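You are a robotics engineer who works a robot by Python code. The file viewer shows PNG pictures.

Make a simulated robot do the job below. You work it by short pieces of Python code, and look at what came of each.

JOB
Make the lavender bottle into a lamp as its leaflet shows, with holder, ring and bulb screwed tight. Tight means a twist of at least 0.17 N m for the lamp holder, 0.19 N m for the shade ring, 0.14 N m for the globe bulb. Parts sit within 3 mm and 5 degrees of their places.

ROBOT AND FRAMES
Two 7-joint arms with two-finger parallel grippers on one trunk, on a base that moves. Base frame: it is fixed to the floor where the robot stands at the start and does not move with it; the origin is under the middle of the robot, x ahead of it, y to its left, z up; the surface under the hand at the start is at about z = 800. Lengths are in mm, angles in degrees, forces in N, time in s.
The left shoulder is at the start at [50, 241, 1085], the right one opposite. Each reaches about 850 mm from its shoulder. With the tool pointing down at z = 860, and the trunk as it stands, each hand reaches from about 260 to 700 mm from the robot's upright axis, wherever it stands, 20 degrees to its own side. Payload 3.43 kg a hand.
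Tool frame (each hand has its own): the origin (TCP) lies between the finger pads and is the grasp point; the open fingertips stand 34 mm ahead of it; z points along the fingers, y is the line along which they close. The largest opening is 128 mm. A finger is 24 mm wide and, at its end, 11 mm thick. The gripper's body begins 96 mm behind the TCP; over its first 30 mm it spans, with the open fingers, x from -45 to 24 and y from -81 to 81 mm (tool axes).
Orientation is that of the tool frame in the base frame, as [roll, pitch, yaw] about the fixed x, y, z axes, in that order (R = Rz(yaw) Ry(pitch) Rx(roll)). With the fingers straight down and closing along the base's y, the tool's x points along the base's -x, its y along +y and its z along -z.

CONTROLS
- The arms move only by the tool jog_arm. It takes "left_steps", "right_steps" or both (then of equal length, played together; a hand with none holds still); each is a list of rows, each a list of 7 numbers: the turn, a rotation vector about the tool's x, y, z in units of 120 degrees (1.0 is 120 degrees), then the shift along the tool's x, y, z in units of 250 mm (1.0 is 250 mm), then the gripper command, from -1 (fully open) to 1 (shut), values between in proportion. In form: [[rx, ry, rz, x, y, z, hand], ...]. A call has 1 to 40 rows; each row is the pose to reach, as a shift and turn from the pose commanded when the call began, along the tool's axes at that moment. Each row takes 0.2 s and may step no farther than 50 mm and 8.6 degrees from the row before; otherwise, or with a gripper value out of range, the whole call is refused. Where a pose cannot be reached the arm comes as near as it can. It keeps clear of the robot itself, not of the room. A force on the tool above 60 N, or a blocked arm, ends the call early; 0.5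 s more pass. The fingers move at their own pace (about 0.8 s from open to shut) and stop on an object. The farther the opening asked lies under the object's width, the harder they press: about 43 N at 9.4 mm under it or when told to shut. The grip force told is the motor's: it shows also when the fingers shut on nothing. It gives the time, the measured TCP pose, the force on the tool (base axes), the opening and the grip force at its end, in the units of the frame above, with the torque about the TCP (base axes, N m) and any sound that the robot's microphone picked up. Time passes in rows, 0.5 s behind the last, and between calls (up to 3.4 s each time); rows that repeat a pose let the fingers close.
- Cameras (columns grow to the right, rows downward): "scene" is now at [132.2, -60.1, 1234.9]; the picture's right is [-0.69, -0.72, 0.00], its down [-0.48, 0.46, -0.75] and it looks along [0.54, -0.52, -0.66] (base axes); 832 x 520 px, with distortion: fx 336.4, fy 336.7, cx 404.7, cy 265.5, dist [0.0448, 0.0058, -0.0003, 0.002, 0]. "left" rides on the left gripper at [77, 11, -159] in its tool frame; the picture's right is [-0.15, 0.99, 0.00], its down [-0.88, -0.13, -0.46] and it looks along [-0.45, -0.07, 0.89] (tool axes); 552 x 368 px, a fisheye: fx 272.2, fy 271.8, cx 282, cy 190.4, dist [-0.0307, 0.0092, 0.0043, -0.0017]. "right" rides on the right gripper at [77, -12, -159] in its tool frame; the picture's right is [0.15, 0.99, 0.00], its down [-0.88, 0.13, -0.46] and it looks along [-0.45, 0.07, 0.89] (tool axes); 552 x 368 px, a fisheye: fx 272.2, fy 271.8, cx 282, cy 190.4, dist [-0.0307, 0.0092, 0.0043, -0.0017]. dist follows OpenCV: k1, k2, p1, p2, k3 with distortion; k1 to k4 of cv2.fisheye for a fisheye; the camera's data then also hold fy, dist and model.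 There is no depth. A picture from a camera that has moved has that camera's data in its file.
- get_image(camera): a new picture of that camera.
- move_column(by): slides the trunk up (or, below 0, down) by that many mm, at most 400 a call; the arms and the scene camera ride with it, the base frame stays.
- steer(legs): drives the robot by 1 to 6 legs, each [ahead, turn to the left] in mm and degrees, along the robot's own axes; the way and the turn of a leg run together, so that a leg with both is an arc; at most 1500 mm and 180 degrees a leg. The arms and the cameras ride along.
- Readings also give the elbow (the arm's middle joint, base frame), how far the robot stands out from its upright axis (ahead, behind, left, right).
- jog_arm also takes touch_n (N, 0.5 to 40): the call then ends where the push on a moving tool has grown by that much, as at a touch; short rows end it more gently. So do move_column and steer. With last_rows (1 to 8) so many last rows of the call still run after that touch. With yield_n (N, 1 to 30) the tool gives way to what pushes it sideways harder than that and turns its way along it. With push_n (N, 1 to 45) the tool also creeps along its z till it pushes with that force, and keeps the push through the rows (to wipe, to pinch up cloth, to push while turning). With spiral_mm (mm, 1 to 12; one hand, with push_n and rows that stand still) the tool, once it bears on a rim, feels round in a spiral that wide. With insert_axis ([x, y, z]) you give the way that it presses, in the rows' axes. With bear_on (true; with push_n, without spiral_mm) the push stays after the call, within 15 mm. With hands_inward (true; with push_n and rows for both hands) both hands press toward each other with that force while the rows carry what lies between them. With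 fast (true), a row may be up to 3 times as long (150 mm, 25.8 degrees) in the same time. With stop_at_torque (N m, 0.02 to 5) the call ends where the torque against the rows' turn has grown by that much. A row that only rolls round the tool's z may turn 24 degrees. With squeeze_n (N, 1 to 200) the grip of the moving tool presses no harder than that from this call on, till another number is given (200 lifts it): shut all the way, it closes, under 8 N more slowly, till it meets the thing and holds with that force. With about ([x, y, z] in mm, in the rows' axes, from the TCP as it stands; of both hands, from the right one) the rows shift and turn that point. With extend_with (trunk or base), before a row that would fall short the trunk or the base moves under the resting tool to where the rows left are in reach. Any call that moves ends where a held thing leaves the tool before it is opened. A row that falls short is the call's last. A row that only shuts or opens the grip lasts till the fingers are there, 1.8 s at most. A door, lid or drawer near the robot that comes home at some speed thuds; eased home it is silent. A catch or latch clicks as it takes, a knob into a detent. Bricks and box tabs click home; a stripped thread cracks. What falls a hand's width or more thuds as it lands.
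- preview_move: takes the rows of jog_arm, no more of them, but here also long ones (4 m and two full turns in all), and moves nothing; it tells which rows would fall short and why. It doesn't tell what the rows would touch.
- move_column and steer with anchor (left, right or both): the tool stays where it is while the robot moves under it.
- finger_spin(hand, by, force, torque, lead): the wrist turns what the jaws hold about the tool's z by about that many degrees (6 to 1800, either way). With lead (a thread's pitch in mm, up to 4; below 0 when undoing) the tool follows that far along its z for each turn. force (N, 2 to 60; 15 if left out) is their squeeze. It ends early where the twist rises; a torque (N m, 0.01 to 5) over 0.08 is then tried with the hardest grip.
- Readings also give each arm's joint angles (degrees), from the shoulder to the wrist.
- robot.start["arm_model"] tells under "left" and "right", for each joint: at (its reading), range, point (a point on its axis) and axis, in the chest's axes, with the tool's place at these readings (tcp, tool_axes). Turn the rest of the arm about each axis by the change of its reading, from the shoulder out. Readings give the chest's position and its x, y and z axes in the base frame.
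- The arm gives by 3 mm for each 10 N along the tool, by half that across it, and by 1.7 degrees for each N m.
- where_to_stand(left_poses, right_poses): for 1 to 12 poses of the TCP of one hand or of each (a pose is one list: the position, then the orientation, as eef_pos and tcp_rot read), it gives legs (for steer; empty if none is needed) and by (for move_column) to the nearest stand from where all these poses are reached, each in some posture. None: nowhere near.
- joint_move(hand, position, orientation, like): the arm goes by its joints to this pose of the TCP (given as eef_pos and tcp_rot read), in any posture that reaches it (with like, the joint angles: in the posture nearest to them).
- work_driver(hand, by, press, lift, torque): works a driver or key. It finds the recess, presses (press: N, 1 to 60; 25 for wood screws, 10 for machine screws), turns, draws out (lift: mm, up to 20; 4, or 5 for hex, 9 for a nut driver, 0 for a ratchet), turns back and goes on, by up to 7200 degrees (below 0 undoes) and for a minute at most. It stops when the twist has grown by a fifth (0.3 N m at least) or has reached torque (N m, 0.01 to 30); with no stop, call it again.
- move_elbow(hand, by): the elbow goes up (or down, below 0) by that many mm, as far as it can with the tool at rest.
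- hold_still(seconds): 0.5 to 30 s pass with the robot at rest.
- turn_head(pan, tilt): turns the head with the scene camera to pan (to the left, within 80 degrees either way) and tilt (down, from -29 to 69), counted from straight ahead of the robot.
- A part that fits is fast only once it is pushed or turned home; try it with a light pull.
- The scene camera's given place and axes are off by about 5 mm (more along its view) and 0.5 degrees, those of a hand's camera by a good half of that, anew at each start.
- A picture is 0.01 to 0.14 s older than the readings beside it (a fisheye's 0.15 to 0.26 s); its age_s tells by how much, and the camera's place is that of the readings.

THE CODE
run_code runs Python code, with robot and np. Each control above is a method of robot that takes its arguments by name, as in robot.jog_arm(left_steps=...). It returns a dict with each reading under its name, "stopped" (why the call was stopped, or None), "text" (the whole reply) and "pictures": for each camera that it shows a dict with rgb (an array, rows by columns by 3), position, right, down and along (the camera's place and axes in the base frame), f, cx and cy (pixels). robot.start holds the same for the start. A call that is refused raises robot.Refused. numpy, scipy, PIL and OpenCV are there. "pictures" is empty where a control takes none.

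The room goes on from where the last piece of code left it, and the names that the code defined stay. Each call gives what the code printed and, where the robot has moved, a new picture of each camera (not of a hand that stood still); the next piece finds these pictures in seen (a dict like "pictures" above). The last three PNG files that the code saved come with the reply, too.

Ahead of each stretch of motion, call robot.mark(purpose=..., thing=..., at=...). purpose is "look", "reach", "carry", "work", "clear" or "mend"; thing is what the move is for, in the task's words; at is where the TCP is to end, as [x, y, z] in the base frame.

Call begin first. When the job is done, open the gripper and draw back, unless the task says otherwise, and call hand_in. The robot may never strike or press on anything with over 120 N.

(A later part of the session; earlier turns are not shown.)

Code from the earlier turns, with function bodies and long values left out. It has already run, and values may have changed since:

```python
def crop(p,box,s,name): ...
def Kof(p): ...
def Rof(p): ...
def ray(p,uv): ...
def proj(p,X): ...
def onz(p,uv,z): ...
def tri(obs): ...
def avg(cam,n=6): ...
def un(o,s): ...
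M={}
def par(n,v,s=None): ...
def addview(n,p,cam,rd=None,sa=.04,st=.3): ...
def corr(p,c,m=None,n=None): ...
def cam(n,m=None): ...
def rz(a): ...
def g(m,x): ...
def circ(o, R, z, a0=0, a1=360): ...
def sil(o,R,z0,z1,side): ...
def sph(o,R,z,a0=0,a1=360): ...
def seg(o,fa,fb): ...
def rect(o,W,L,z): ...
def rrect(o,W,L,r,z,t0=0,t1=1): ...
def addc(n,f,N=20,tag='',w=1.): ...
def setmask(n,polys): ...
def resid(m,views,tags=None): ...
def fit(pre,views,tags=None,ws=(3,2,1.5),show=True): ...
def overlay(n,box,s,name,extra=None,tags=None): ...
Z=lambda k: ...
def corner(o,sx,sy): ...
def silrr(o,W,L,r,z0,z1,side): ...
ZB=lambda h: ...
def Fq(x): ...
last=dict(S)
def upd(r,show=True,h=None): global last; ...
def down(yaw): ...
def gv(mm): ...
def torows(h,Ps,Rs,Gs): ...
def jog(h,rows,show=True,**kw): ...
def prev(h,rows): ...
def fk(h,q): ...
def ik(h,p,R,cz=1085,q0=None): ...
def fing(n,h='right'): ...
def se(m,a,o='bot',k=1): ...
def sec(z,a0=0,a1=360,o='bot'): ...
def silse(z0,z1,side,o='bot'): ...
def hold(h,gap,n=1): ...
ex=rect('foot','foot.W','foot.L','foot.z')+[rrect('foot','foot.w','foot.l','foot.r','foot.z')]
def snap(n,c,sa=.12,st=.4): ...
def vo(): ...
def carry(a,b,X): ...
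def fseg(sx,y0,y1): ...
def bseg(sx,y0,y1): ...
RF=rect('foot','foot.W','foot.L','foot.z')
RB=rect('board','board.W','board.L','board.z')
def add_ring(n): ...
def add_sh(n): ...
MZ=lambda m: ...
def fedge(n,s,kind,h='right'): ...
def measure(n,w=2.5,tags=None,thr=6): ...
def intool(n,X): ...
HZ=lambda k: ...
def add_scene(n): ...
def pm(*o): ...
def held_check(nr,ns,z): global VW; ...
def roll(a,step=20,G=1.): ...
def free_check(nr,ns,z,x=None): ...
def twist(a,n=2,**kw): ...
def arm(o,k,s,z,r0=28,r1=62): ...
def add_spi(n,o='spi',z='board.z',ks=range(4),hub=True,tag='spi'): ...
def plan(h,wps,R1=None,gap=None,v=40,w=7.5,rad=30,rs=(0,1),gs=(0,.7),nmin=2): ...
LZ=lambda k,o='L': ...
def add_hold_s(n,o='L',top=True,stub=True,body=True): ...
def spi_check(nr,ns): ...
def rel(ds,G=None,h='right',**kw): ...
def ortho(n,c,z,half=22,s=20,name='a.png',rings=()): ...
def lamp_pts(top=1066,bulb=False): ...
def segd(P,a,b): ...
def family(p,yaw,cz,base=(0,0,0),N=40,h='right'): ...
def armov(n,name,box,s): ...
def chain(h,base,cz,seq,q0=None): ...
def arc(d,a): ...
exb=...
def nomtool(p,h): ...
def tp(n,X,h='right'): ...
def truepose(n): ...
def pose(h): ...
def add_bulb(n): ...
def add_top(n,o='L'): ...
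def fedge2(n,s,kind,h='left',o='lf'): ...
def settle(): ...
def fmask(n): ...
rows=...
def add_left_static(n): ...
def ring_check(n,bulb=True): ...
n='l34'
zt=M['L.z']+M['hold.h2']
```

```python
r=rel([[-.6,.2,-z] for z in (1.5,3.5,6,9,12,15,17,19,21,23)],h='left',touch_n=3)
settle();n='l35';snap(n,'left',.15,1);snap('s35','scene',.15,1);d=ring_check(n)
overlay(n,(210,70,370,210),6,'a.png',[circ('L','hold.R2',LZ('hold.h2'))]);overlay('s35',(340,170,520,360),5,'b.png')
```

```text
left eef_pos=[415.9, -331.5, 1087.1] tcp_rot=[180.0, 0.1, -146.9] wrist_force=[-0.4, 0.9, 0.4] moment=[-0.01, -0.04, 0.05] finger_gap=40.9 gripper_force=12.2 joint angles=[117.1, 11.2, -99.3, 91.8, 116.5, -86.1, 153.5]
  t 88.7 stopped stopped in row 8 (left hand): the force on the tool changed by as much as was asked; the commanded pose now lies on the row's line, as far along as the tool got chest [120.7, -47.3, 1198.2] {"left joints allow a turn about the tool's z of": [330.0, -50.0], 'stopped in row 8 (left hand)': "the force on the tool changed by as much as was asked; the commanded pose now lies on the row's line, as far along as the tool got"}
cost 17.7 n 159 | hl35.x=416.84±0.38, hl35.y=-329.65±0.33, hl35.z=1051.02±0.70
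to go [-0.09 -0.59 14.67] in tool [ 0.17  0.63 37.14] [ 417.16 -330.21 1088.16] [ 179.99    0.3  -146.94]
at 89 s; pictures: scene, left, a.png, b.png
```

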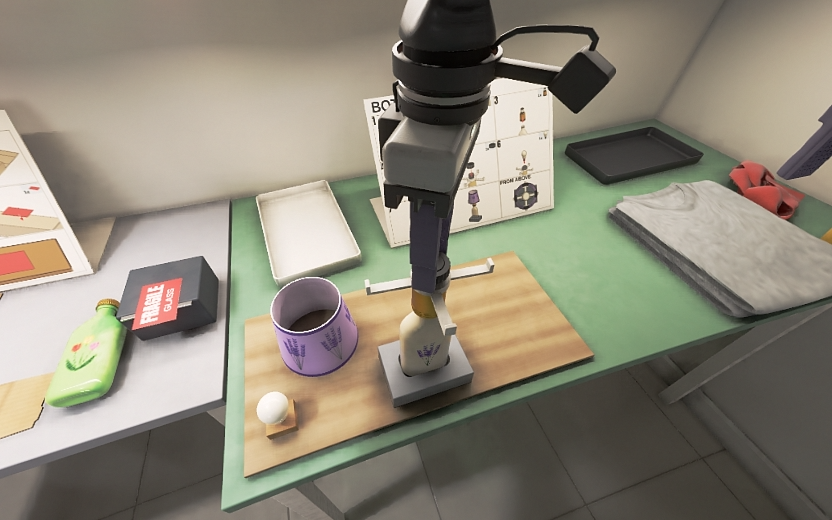

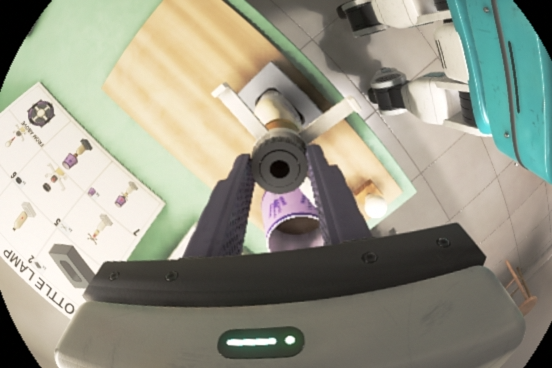

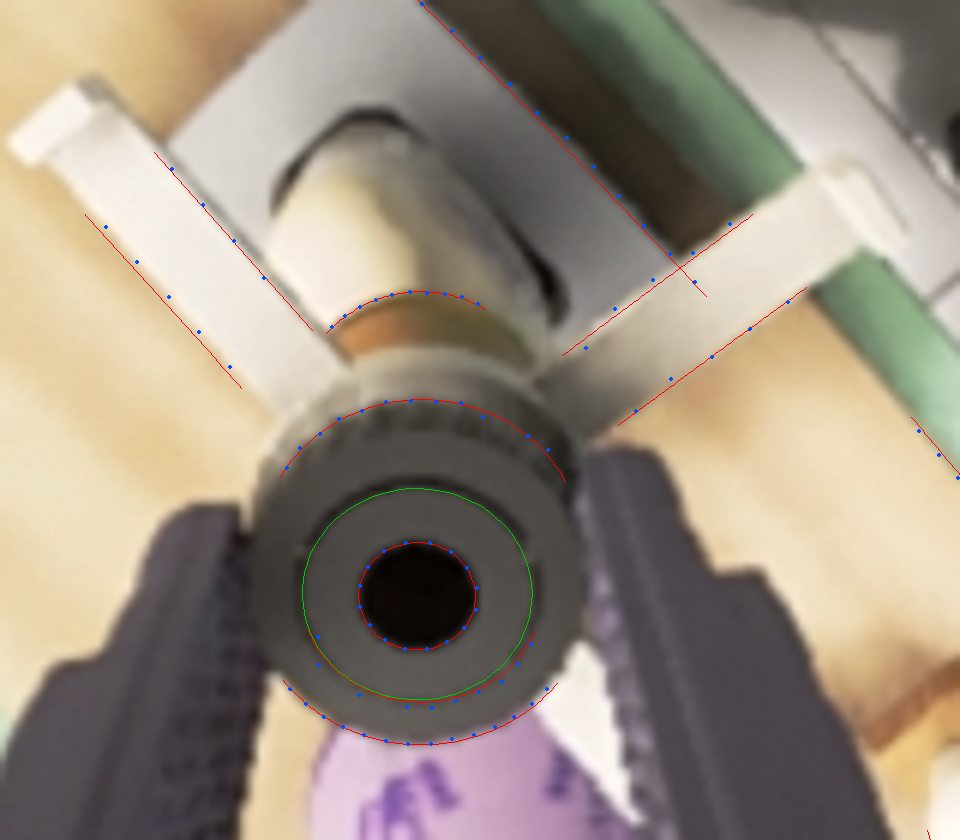

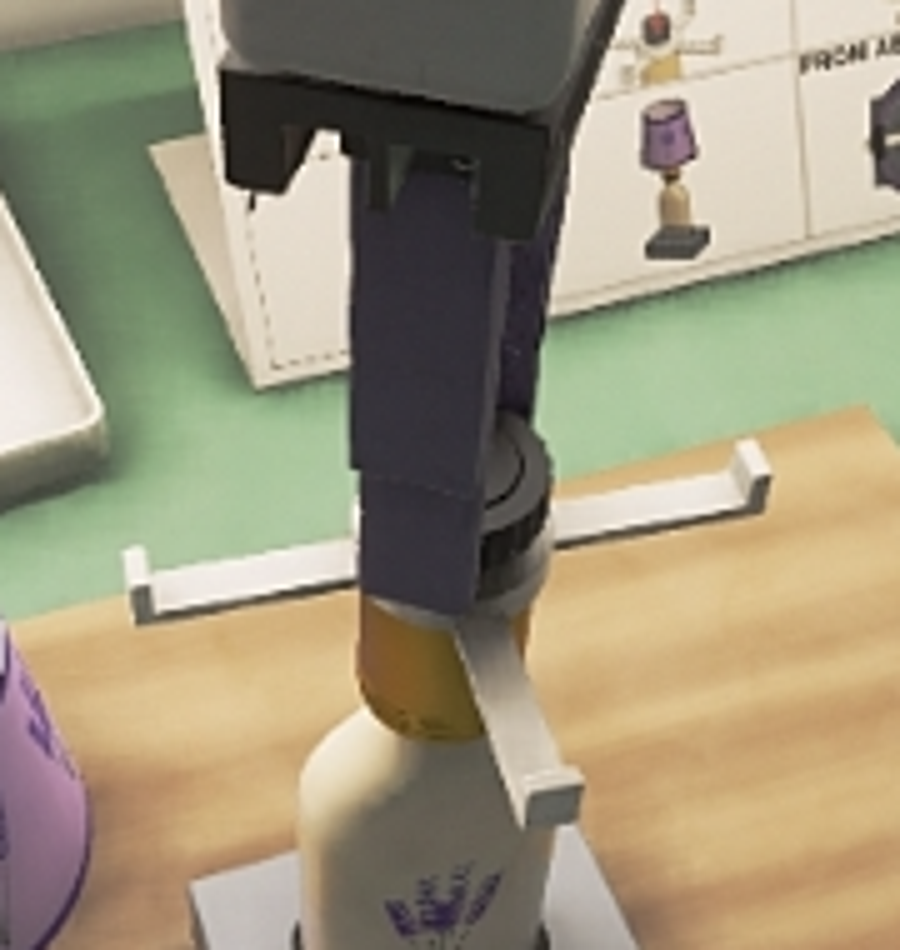

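```python
robot.mark(purpose='work',thing='shade ring',at=[416.5,-331,1082])
r=jog('left',roll(315),push_n=3,stop_at_torque=.12,about=[.5,.4,0])
settle();n='l36';snap(n,'left',.15,1);snap('s36','scene',.15,1);print(pose('left')[0])
overlay(n,(180,40,400,220),5,'a.png',[circ('L','hold.R2',LZ('hold.h2'))]);overlay('s36',(340,170,520,360),5,'b.png')
```

```text
left eef_pos=[416.1, -330.0, 1085.5] tcp_rot=[-179.7, 0.4, -102.5] wrist_force=[-0.7, 0.1, 3.0] moment=[0.03, 0.02, 0.04] finger_gap=40.7 gripper_force=12.8 joint angles=[93.4, 9.2, -71.5, 91.9, 94.2, -109.4, -155.5]
  t 93.0 stopped None chest [120.5, -47.2, 1198.2] {"left joints allow a turn about the tool's z of": [10.0, -330.0]}
[ 415.2  -329.02 1085.75]
at 94 s; pictures: scene, left, a.png, b.png
```

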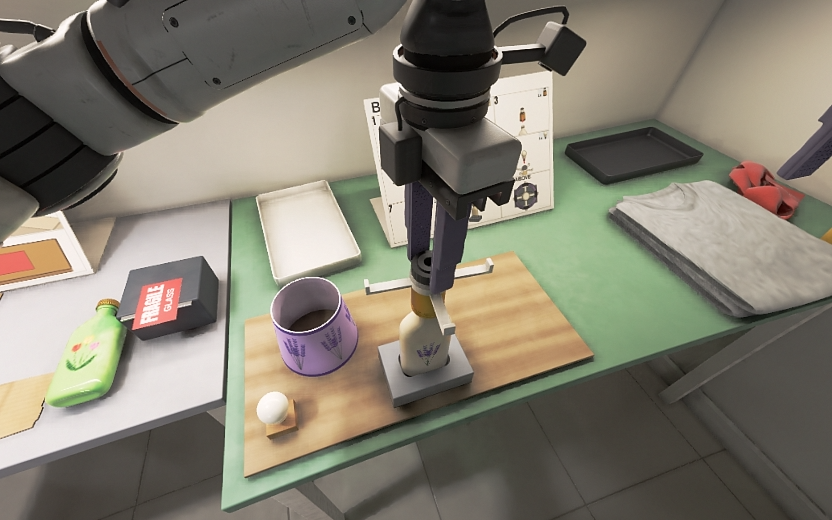

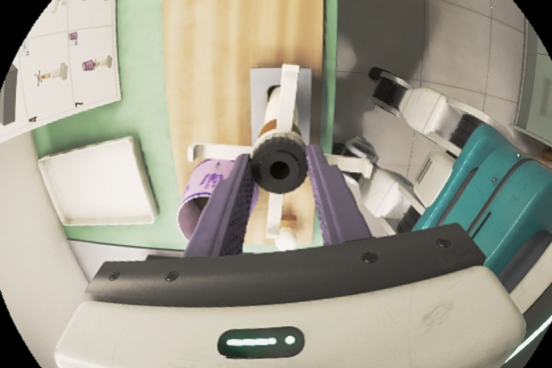

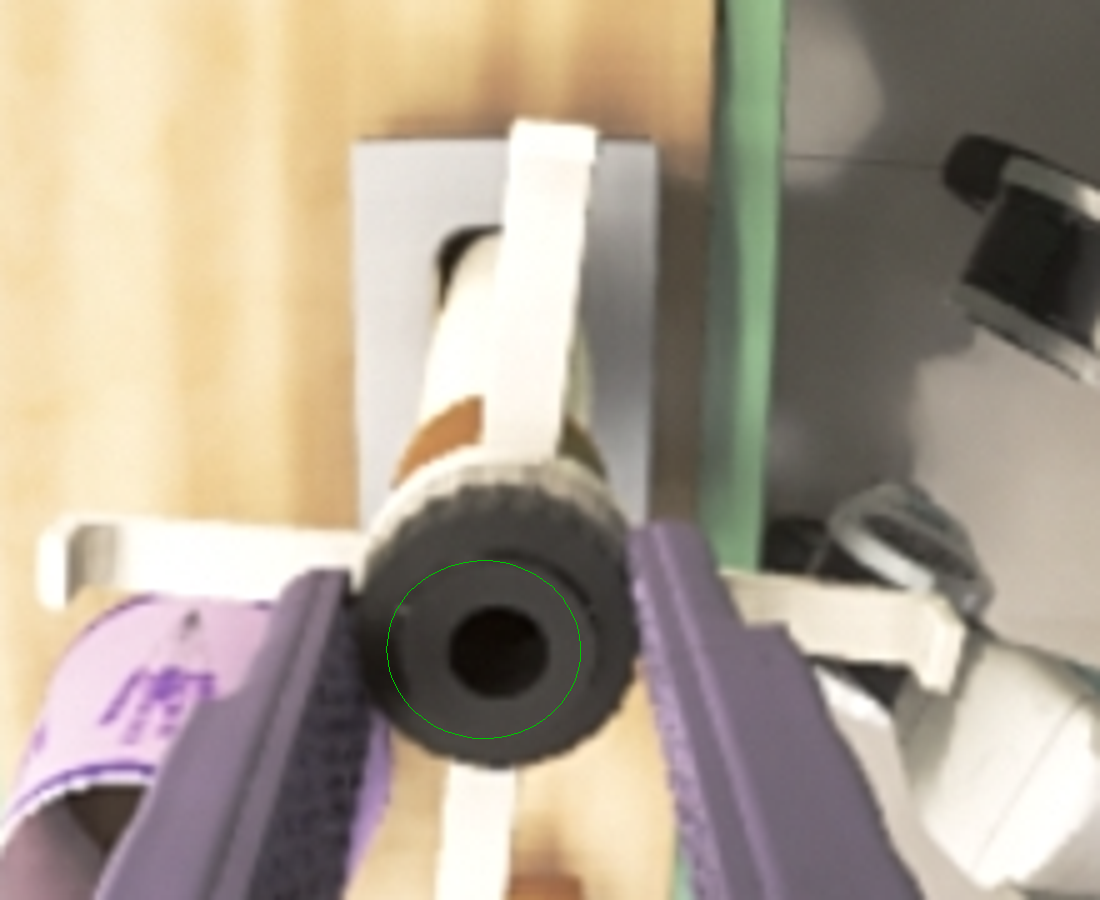

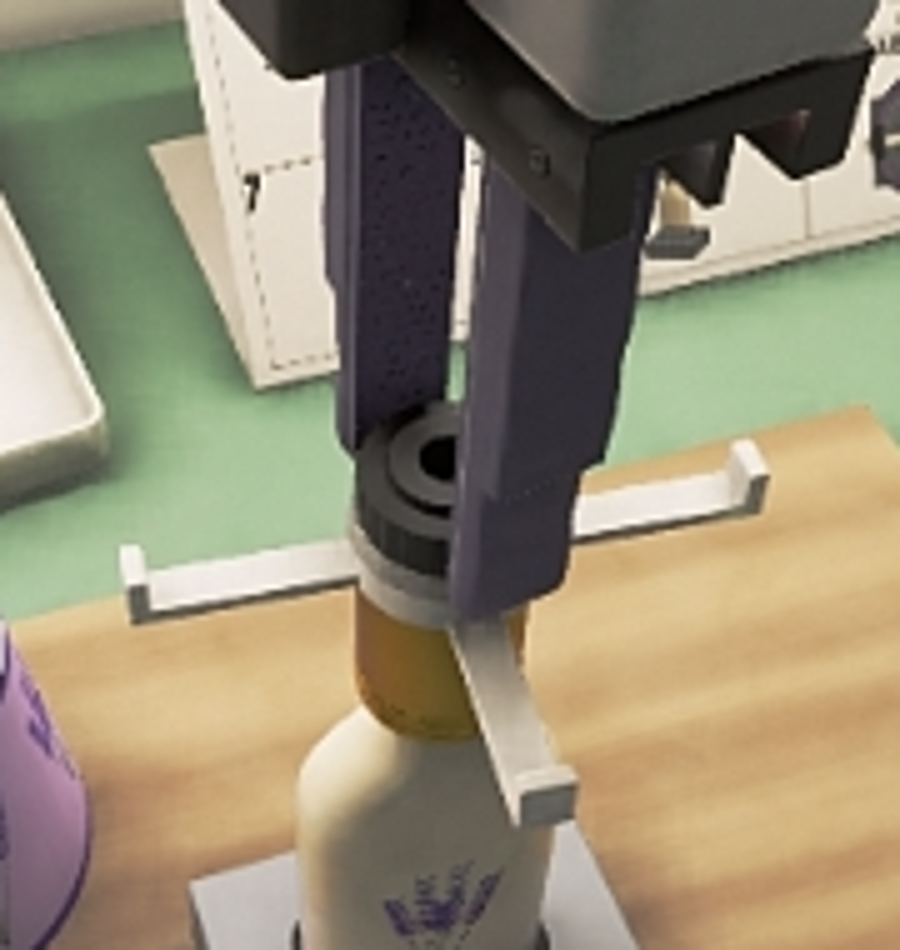

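```python
rows=[[0,0,0,0,0,-1/250,gv(54)]]+[[*x[:5],-1/250,x[6]] for x in roll(-315,23,gv(54))]
r=jog('left',rows)
def lamp_check(n,bulb=True):
    o='h'+n;par(o+'.x',M['L.x']);par(o+'.y',M['L.y']);par(o+'.z',M['L.z'],.3);par(o+'.a',M['sp.a']);par(o+'.rz',1048,3)
    addc(n,[RB[0],bseg(-1,-280,-100),bseg(1,-280,-80),bseg(-1,130,280)],14,'board');addc(n,[RF[3]],12,'foot');add_spi(n,o,'sp.z',[1,2],False,'sp')
    if bulb: add_bulb(n)
    addc(n,circ(o,'hold.r',LZ('hold.h2',o)),20,'L');addc(n,circ(o,'hold.R1',LZ(.7,o),-30,50),10,'L');addc(n,circ(o,'ring.Ro',lambda m:m[o+'.rz']+m['ring.h'],125,235),14,'hr')
    fit([o,n],[n],ws=(4,2,1.5));t=intool(n,[M[o+'.x'],M[o+'.y'],M[o+'.rz']]);print('in tool',t,truepose(n)[0],truepose(n)[1].as_euler('xyz',degrees=True));return t
settle();n='l37';snap(n,'left',.15,1);snap('s37','scene',.15,1);t=lamp_check(n)
overlay(n,(210,70,370,210),6,'a.png');overlay('s37',(340,170,520,360),5,'b.png')
```

```text
left eef_pos=[416.0, -328.9, 1084.7] tcp_rot=[179.8, 0.2, -146.8] wrist_force=[-0.6, -0.4, -0.2] moment=[-0.02, 0.0, 0.03] finger_gap=53.9 gripper_force=0.0 joint angles=[127.4, 8.3, -111.9, 92.0, 127.7, -76.6, 147.8]
  t 97.0 stopped None chest [120.9, -47.5, 1198.5] {"left joints allow a turn about the tool's z of": [330.0, -50.0]}
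cost 7.6 n 129 | hl37.x=416.07±0.56, hl37.y=-329.74±0.68, hl37.z=984.72±0.28, hl37.a=63.71±0.33, hl37.rz=1049.37±0.56
in tool [-0.12 -0.64 36.7 ] [ 415.54 -329.52 1086.08] [ 179.74    0.31 -146.76]
at 97 s; pictures: scene, left, a.png, b.png
```

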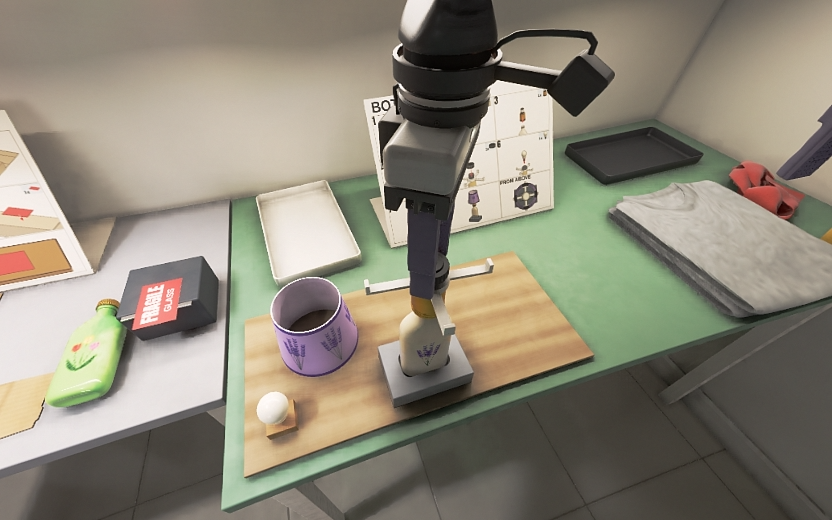

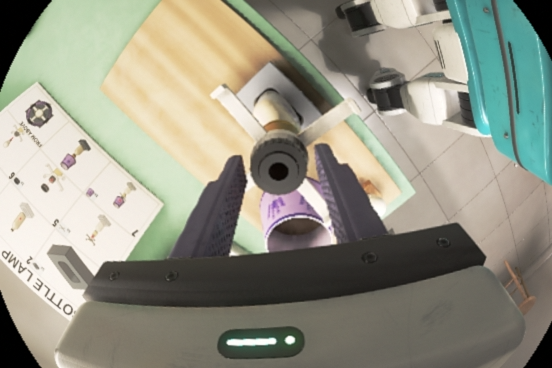

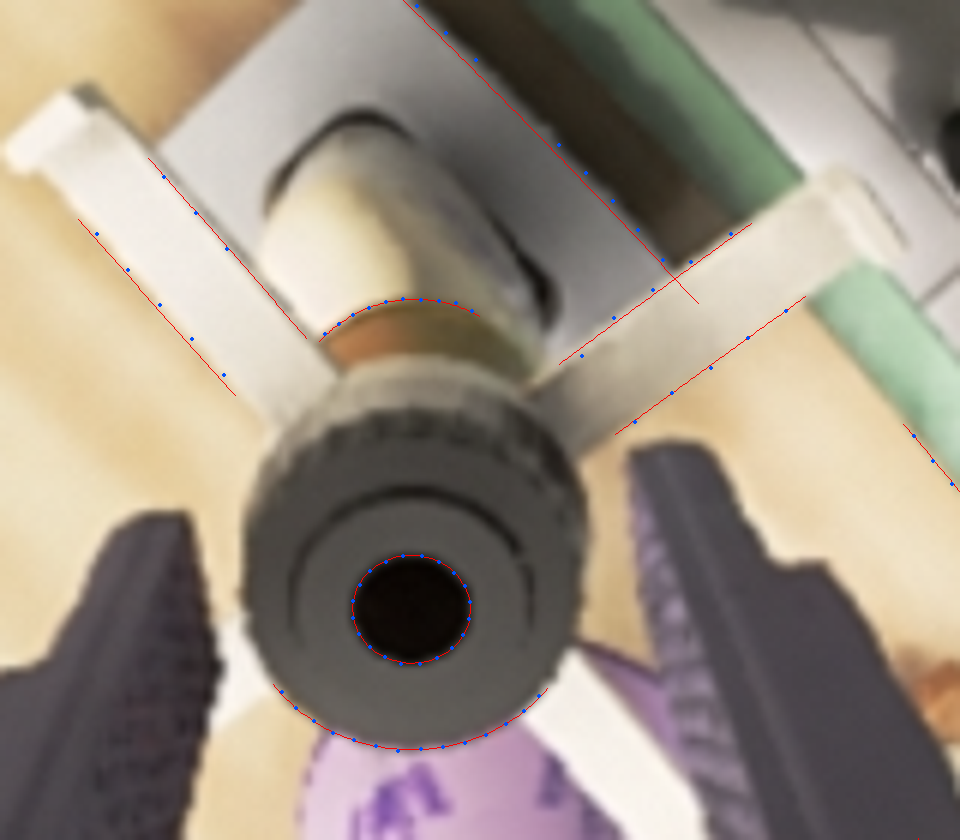

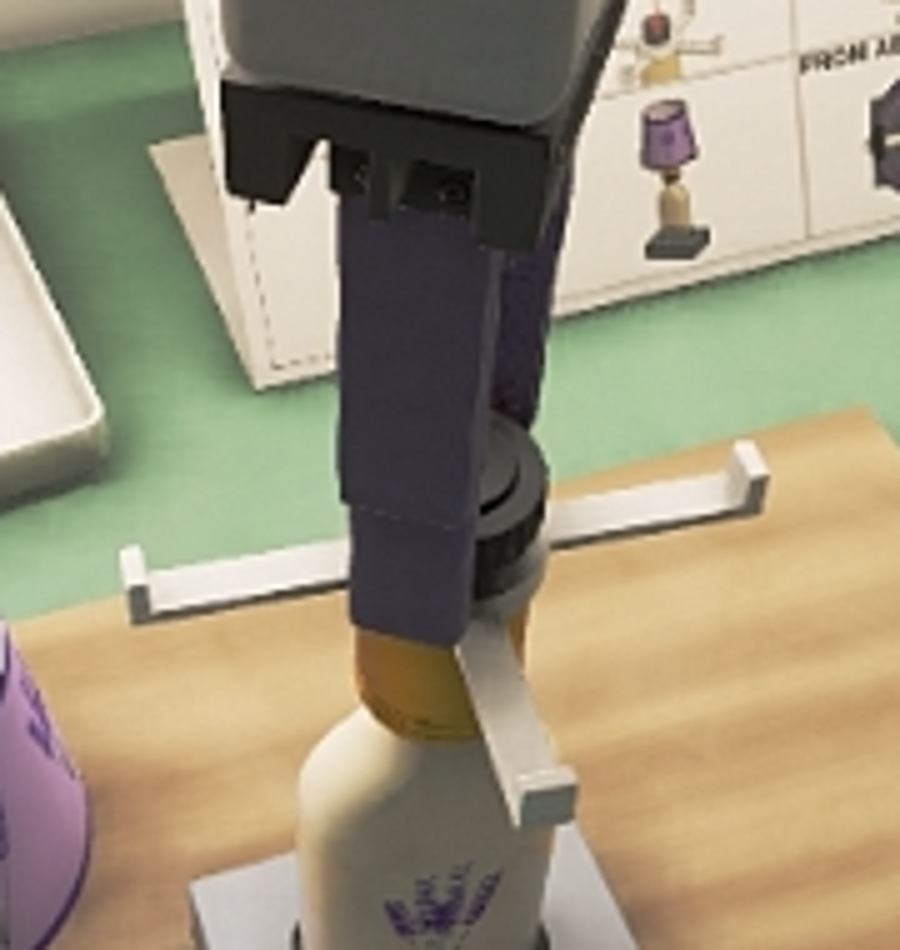

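```python
r=jog('left',[[0,0,0,-.3/250,-.6/250,0,1]],squeeze_n=12)
r=jog('left',roll(315,12),push_n=3,stop_at_torque=.11)
settle();n='l38';snap(n,'left',.15,1);snap('s38','scene',.15,1);print(pose('left')[0])
overlay(n,(180,40,400,220),4,'a.png');overlay('s38',(340,170,520,410),5,'b.png',ex)
```

```text
left eef_pos=[416.3, -330.9, 1086.8] tcp_rot=[179.7, 0.1, -146.8] wrist_force=[0.6, 0.3, 0.7] moment=[0.03, 0.0, 0.02] finger_gap=41.3 gripper_force=10.3 joint angles=[127.2, 8.3, -111.8, 91.6, 127.7, -76.9, 147.5]
  t 98.8 stopped None chest [120.7, -47.4, 1198.5] {"left joints allow a turn about the tool's z of": [330.0, -50.0]}
left eef_pos=[416.7, -331.1, 1083.4] tcp_rot=[-179.8, 0.3, -102.0] wrist_force=[-0.1, -0.6, 2.3] moment=[-0.03, 0.04, 0.04] finger_gap=41.3 gripper_force=9.4 joint angles=[95.9, 10.1, -74.8, 92.0, 96.6, -106.2, -155.5]
  t 104.7 stopped None chest [120.6, -47.3, 1198.5] {"left joints allow a turn about the tool's z of": [10.0, -360.0]}
[ 414.9  -329.66 1084.88]
at 105 s; pictures: scene, left, a.png, b.png
```

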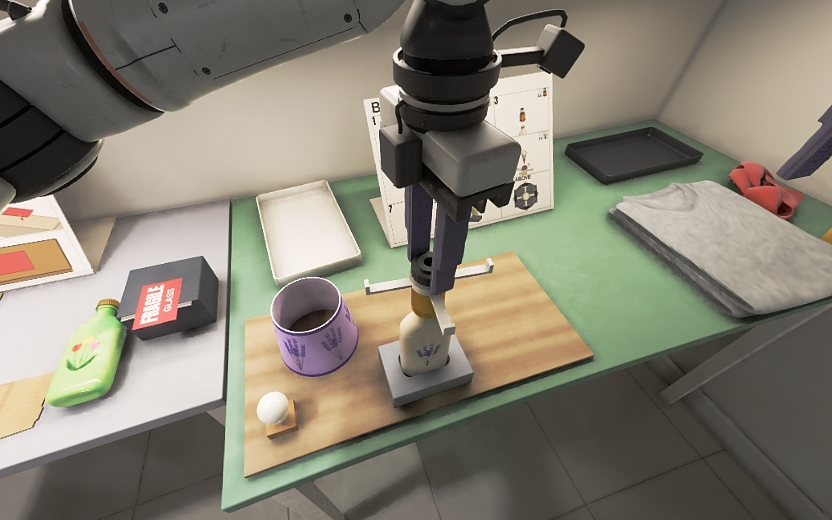

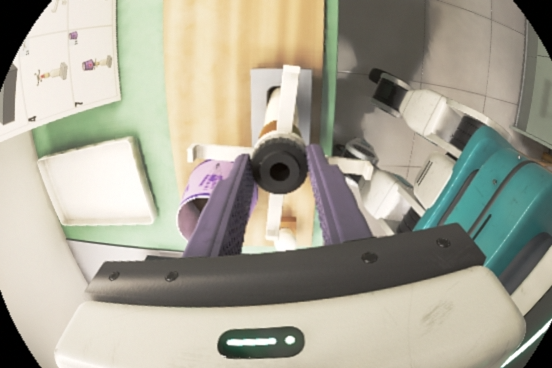

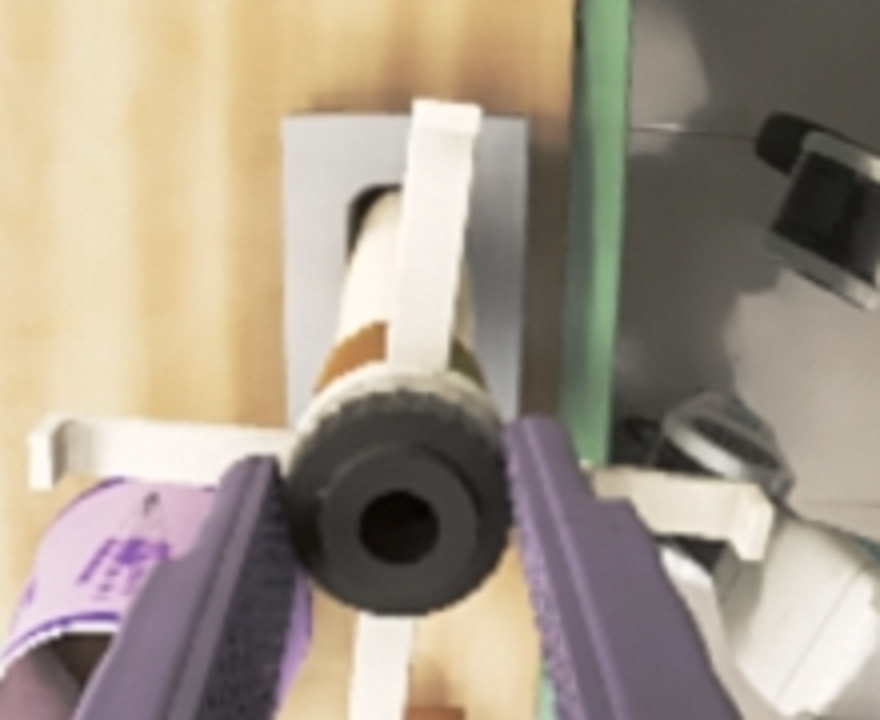

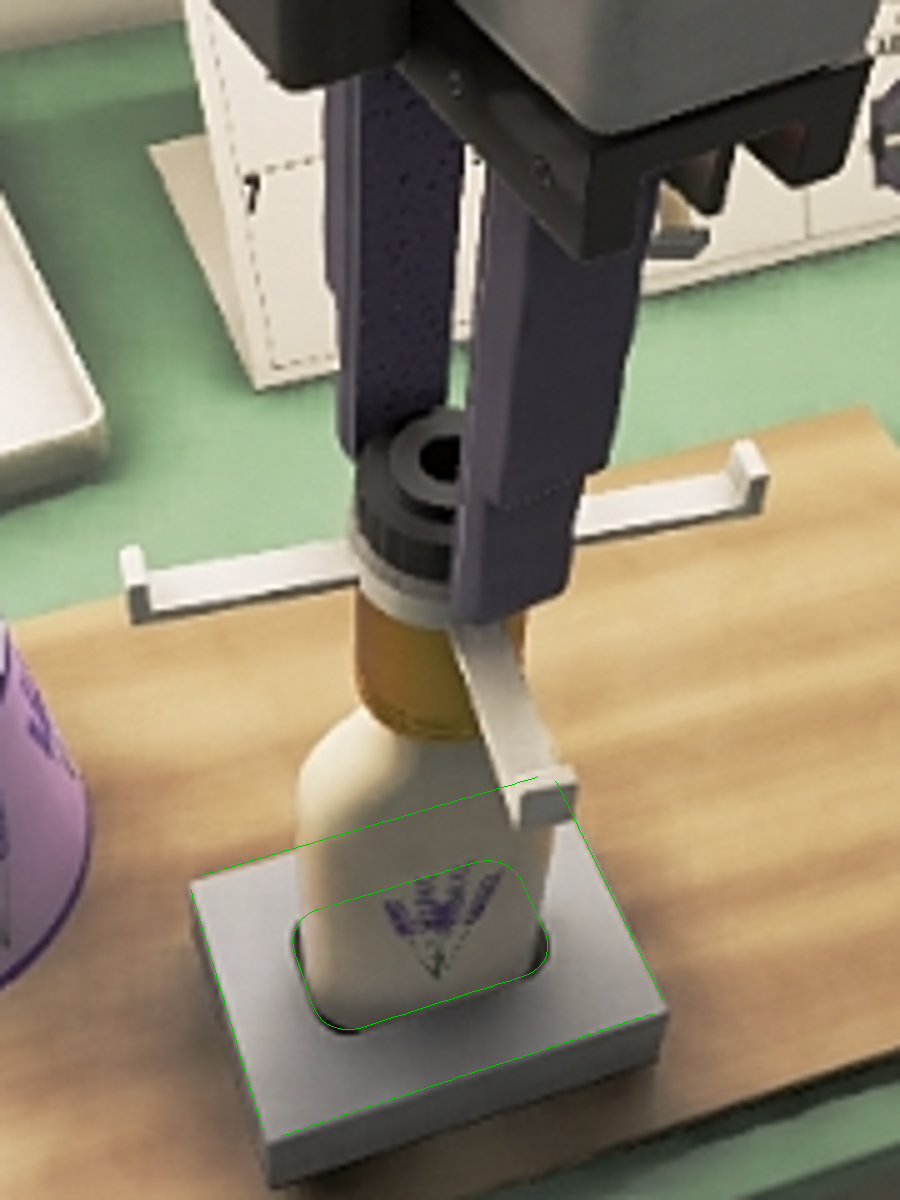

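```python
rows=[[0,0,0,0,0,-1/250,gv(54)]]+[[*x[:5],-1/250,x[6]] for x in roll(-315,23,gv(54))]
r=jog('left',rows)
settle();n='l39';snap(n,'left',.15,1);snap('s39','scene',.15,1);t=lamp_check(n)
overlay(n,(210,70,370,210),6,'a.png');overlay('s39',(390,230,480,340),8,'b.png')
```

```text
left eef_pos=[415.1, -330.2, 1085.7] tcp_rot=[179.6, 0.3, -146.5] wrist_force=[-0.1, 0.0, -0.9] moment=[0.0, -0.02, -0.03] finger_gap=54.3 gripper_force=0.1 joint angles=[128.2, 7.5, -113.2, 91.5, 129.0, -75.9, 147.1]
  t 108.6 stopped None chest [120.9, -47.5, 1199.6] {"left joints allow a turn about the tool's z of": [330.0, -50.0]}
cost 6.6 n 129 | hl39.x=415.65±0.55, hl39.y=-330.01±0.66, hl39.z=984.72±0.28, hl39.a=63.75±0.33, hl39.rz=1047.51±0.57
in tool [-0.31  0.37 36.42] [ 415.47 -330.78 1083.92] [ 179.72    0.43 -146.8 ]
at 109 s; pictures: scene, left, a.png, b.png
```

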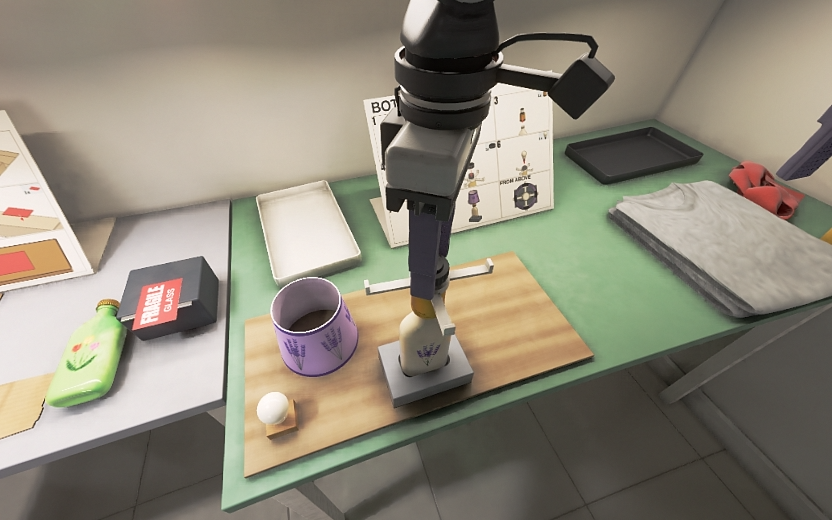

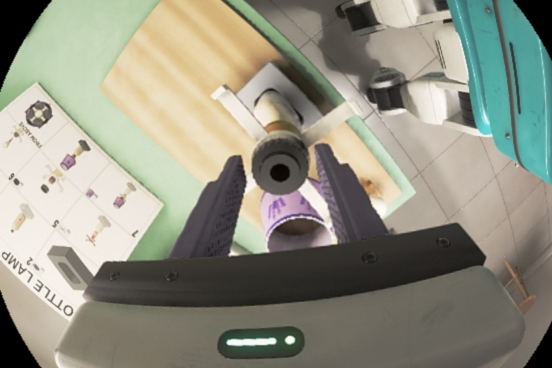

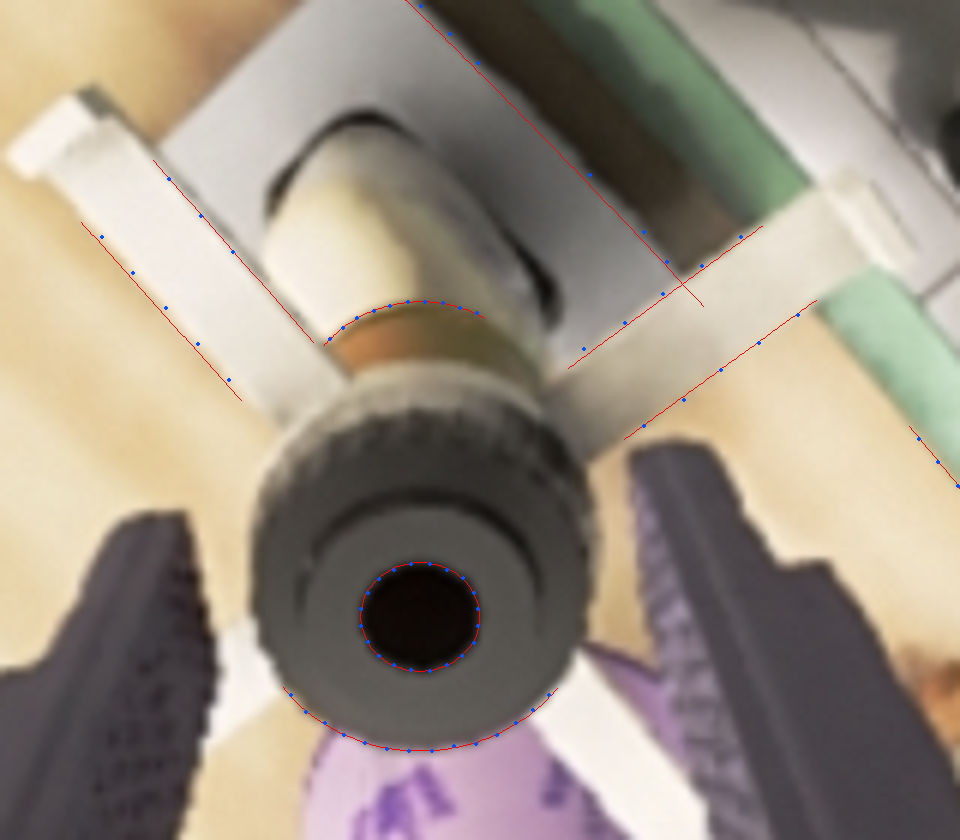

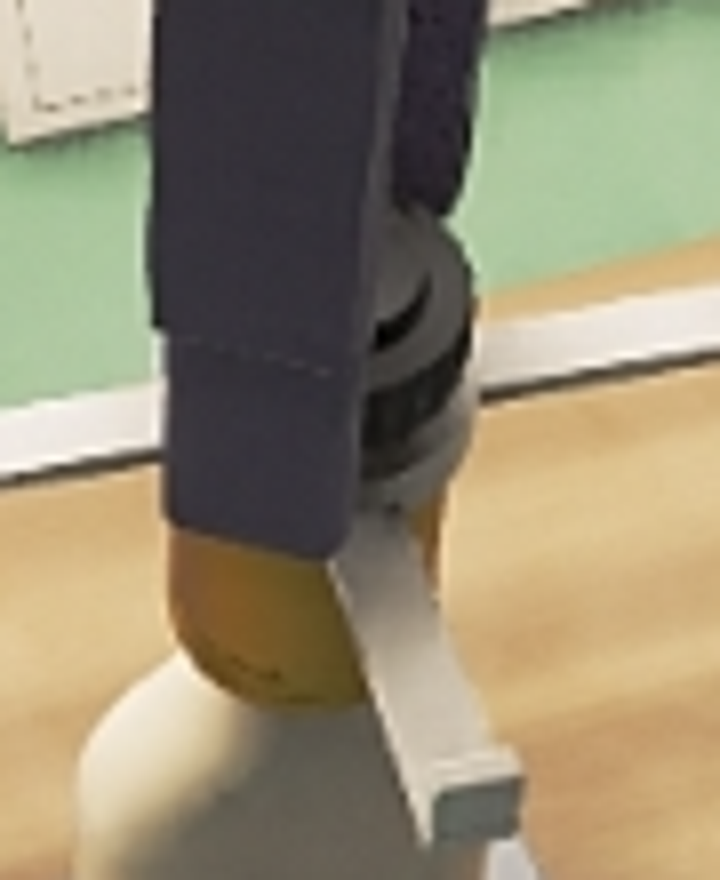

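```python
r=jog('left',[[0,0,0,-.3/250,0,-1.2/250,1]],squeeze_n=12)
r=jog('left',roll(315,10),push_n=2.5,stop_at_torque=.11)
settle();n='l40';snap(n,'left',.15,1);snap('s40','scene',.15,1);print(pose('left')[0],last['left_moment'])
overlay(n,(180,40,400,220),4,'a.png');overlay('s40',(340,170,520,410),5,'b.png',ex)
```

```text
left eef_pos=[416.2, -330.1, 1085.5] tcp_rot=[179.6, 0.3, -146.9] wrist_force=[0.4, -0.4, 0.3] moment=[-0.04, -0.01, 0.01] finger_gap=40.6 gripper_force=4.6 joint angles=[128.1, 7.7, -113.1, 91.6, 128.8, -76.0, 146.8]
  t 110.2 stopped None chest [120.9, -47.5, 1199.6] {"left joints allow a turn about the tool's z of": [330.0, -50.0]}
left eef_pos=[416.1, -330.8, 1083.1] tcp_rot=[-180.0, 0.4, -101.9] wrist_force=[-0.8, 0.8, 2.5] moment=[0.02, -0.11, 0.04] finger_gap=39.9 gripper_force=10.3 joint angles=[96.1, 10.1, -75.3, 91.8, 97.0, -105.9, -155.7]
  t 117.0 stopped None chest [120.8, -47.5, 1199.6] {"left joints allow a turn about the tool's z of": [10.0, -360.0]}
[ 415.22 -329.48 1083.16] [-0.06, -0.09, -0.01]
at 117 s; pictures: scene, left, a.png, b.png
```

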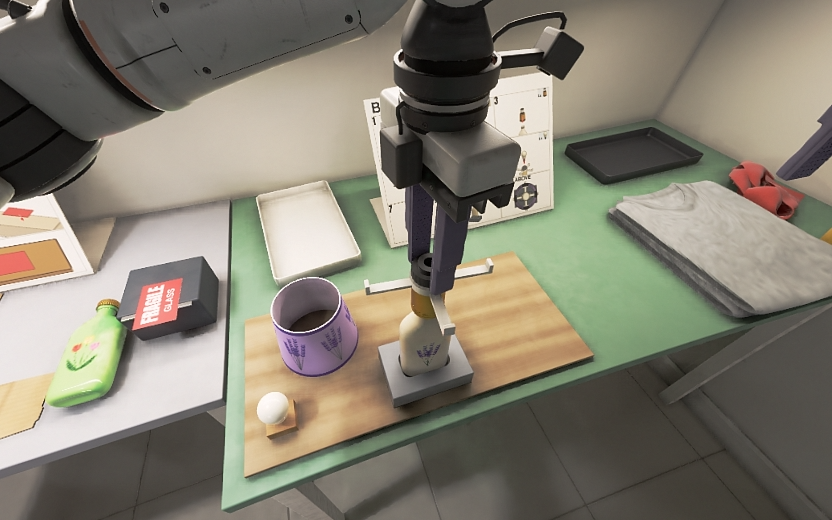

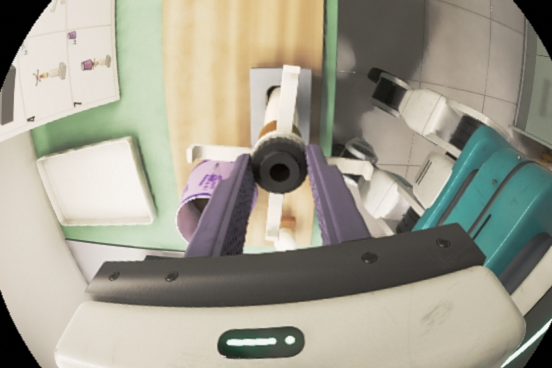

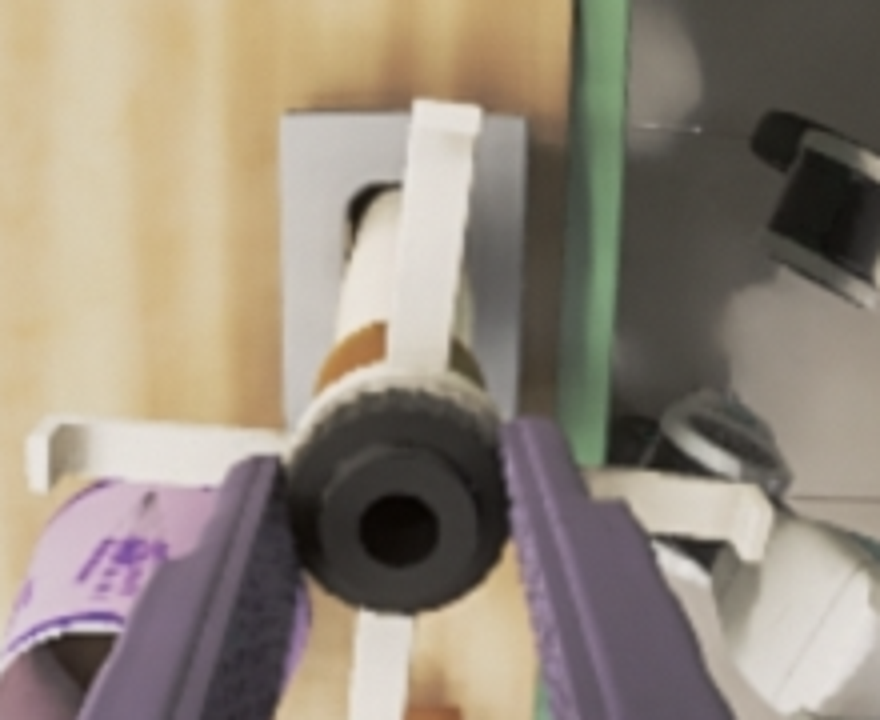

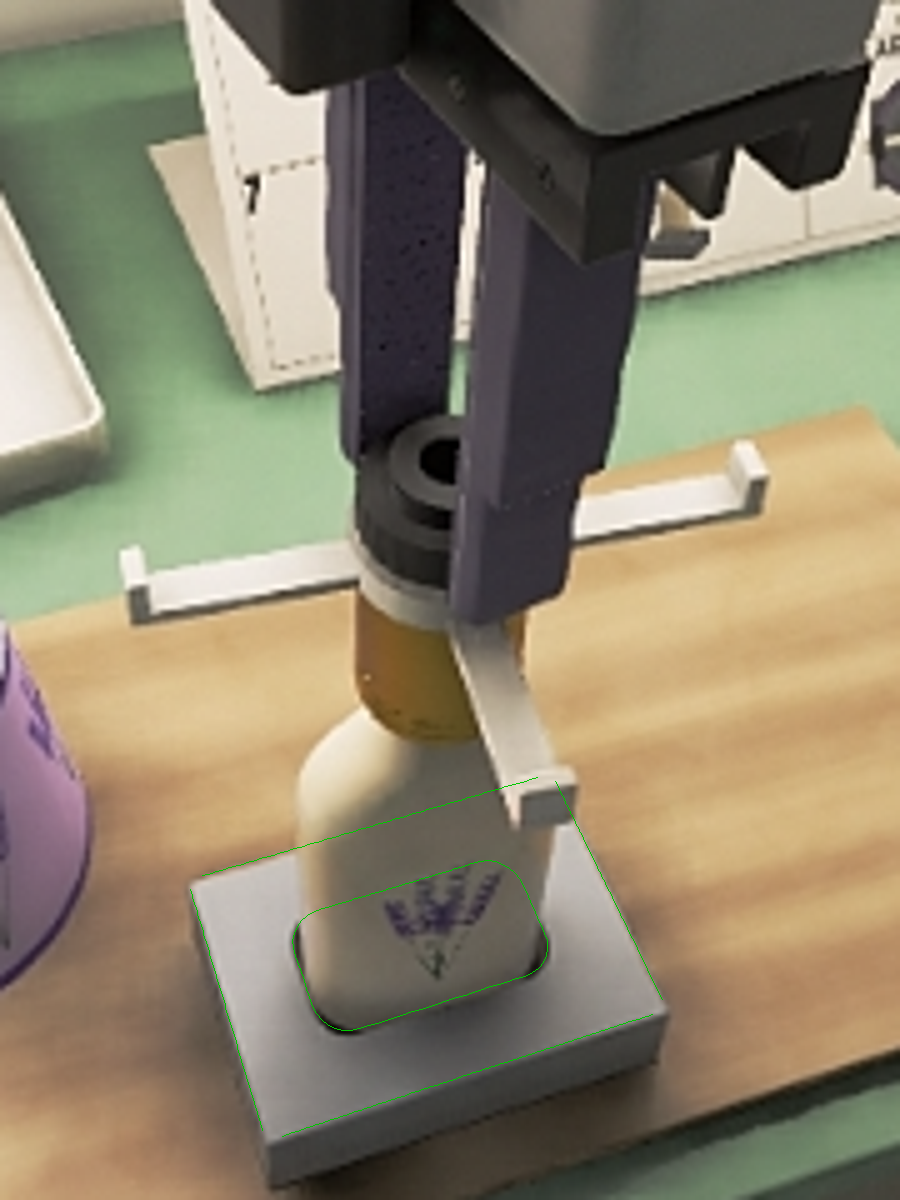

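```python
rows=[[0,0,0,0,0,-1/250,gv(54)]]+[[*x[:5],-1/250,x[6]] for x in roll(-315,23,gv(54))]
r=jog('left',rows)
r=jog('left',[[0,0,0,0,0,0,1]],squeeze_n=12)
n='l41';snap(n,'left',.15,1);t=lamp_check(n)
r=jog('left',roll(280,7),push_n=2.5,stop_at_torque=.11)
settle();n='l42';snap(n,'left',.15,1);snap('s42','scene',.15,1);print(pose('left')[0],last['left_moment'])
overlay(n,(180,40,400,220),4,'a.png');overlay('s42',(340,170,520,410),5,'b.png',ex)
```

```text
left eef_pos=[415.0, -330.1, 1084.2] tcp_rot=[179.5, 0.5, -146.6] wrist_force=[-0.5, 0.5, 0.4] moment=[0.0, -0.01, -0.02] finger_gap=53.9 gripper_force=0.0 joint angles=[122.2, 9.6, -106.0, 91.6, 122.0, -81.3, 151.1]
  t 120.9 stopped None chest [121.6, -47.6, 1198.0] {"left joints allow a turn about the tool's z of": [330.0, -50.0]}
left eef_pos=[415.4, -330.1, 1084.3] tcp_rot=[179.5, 0.3, -147.1] wrist_force=[-1.3, 0.3, 0.2] moment=[0.02, 0.02, -0.02] finger_gap=40.6 gripper_force=7.4 joint angles=[122.0, 9.8, -105.8, 91.7, 121.9, -81.3, 150.7]
  t 122.2 stopped None chest [121.5, -47.6, 1198.0] {'left_mean force': [0.18, -0.14, 0.03], 'right_mean force': [0.2, 0.05, 0.0], "left joints allow a turn about the tool's z of": [330.0, -50.0]}
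cost 8.3 n 130 | hl41.x=415.40±0.55, hl41.y=-329.22±0.67, hl41.z=984.74±0.28, hl41.a=63.75±0.34, hl41.rz=1046.12±0.57
in tool [ 0.11  0.39 37.23] [ 415.55 -329.82 1083.35] [ 179.71    0.47 -146.95]
left eef_pos=[415.1, -330.4, 1081.4] tcp_rot=[-179.9, -0.4, 71.7] wrist_force=[-0.7, 0.9, 0.5] moment=[0.01, 0.05, -0.02] finger_gap=40.6 gripper_force=11.5 joint angles=[105.3, 11.6, -86.1, 91.9, 105.4, -96.7, 16.3]
  t 127.0 stopped stopped in row 22 (left hand): the torque grew by the amount asked; the commanded pose is now the measured one chest [121.4, -47.5, 1198.0] {"left joints allow a turn about the tool's z of": [190.0, -190.0], 'stopped in row 22 (left hand)': 'the torque grew by the amount asked; the commanded pose is now the measured one'}
[ 415.24 -329.74 1083.63] [0.06, 0.11, -0.04]
at 128 s; pictures: scene, left, a.png, b.png
```

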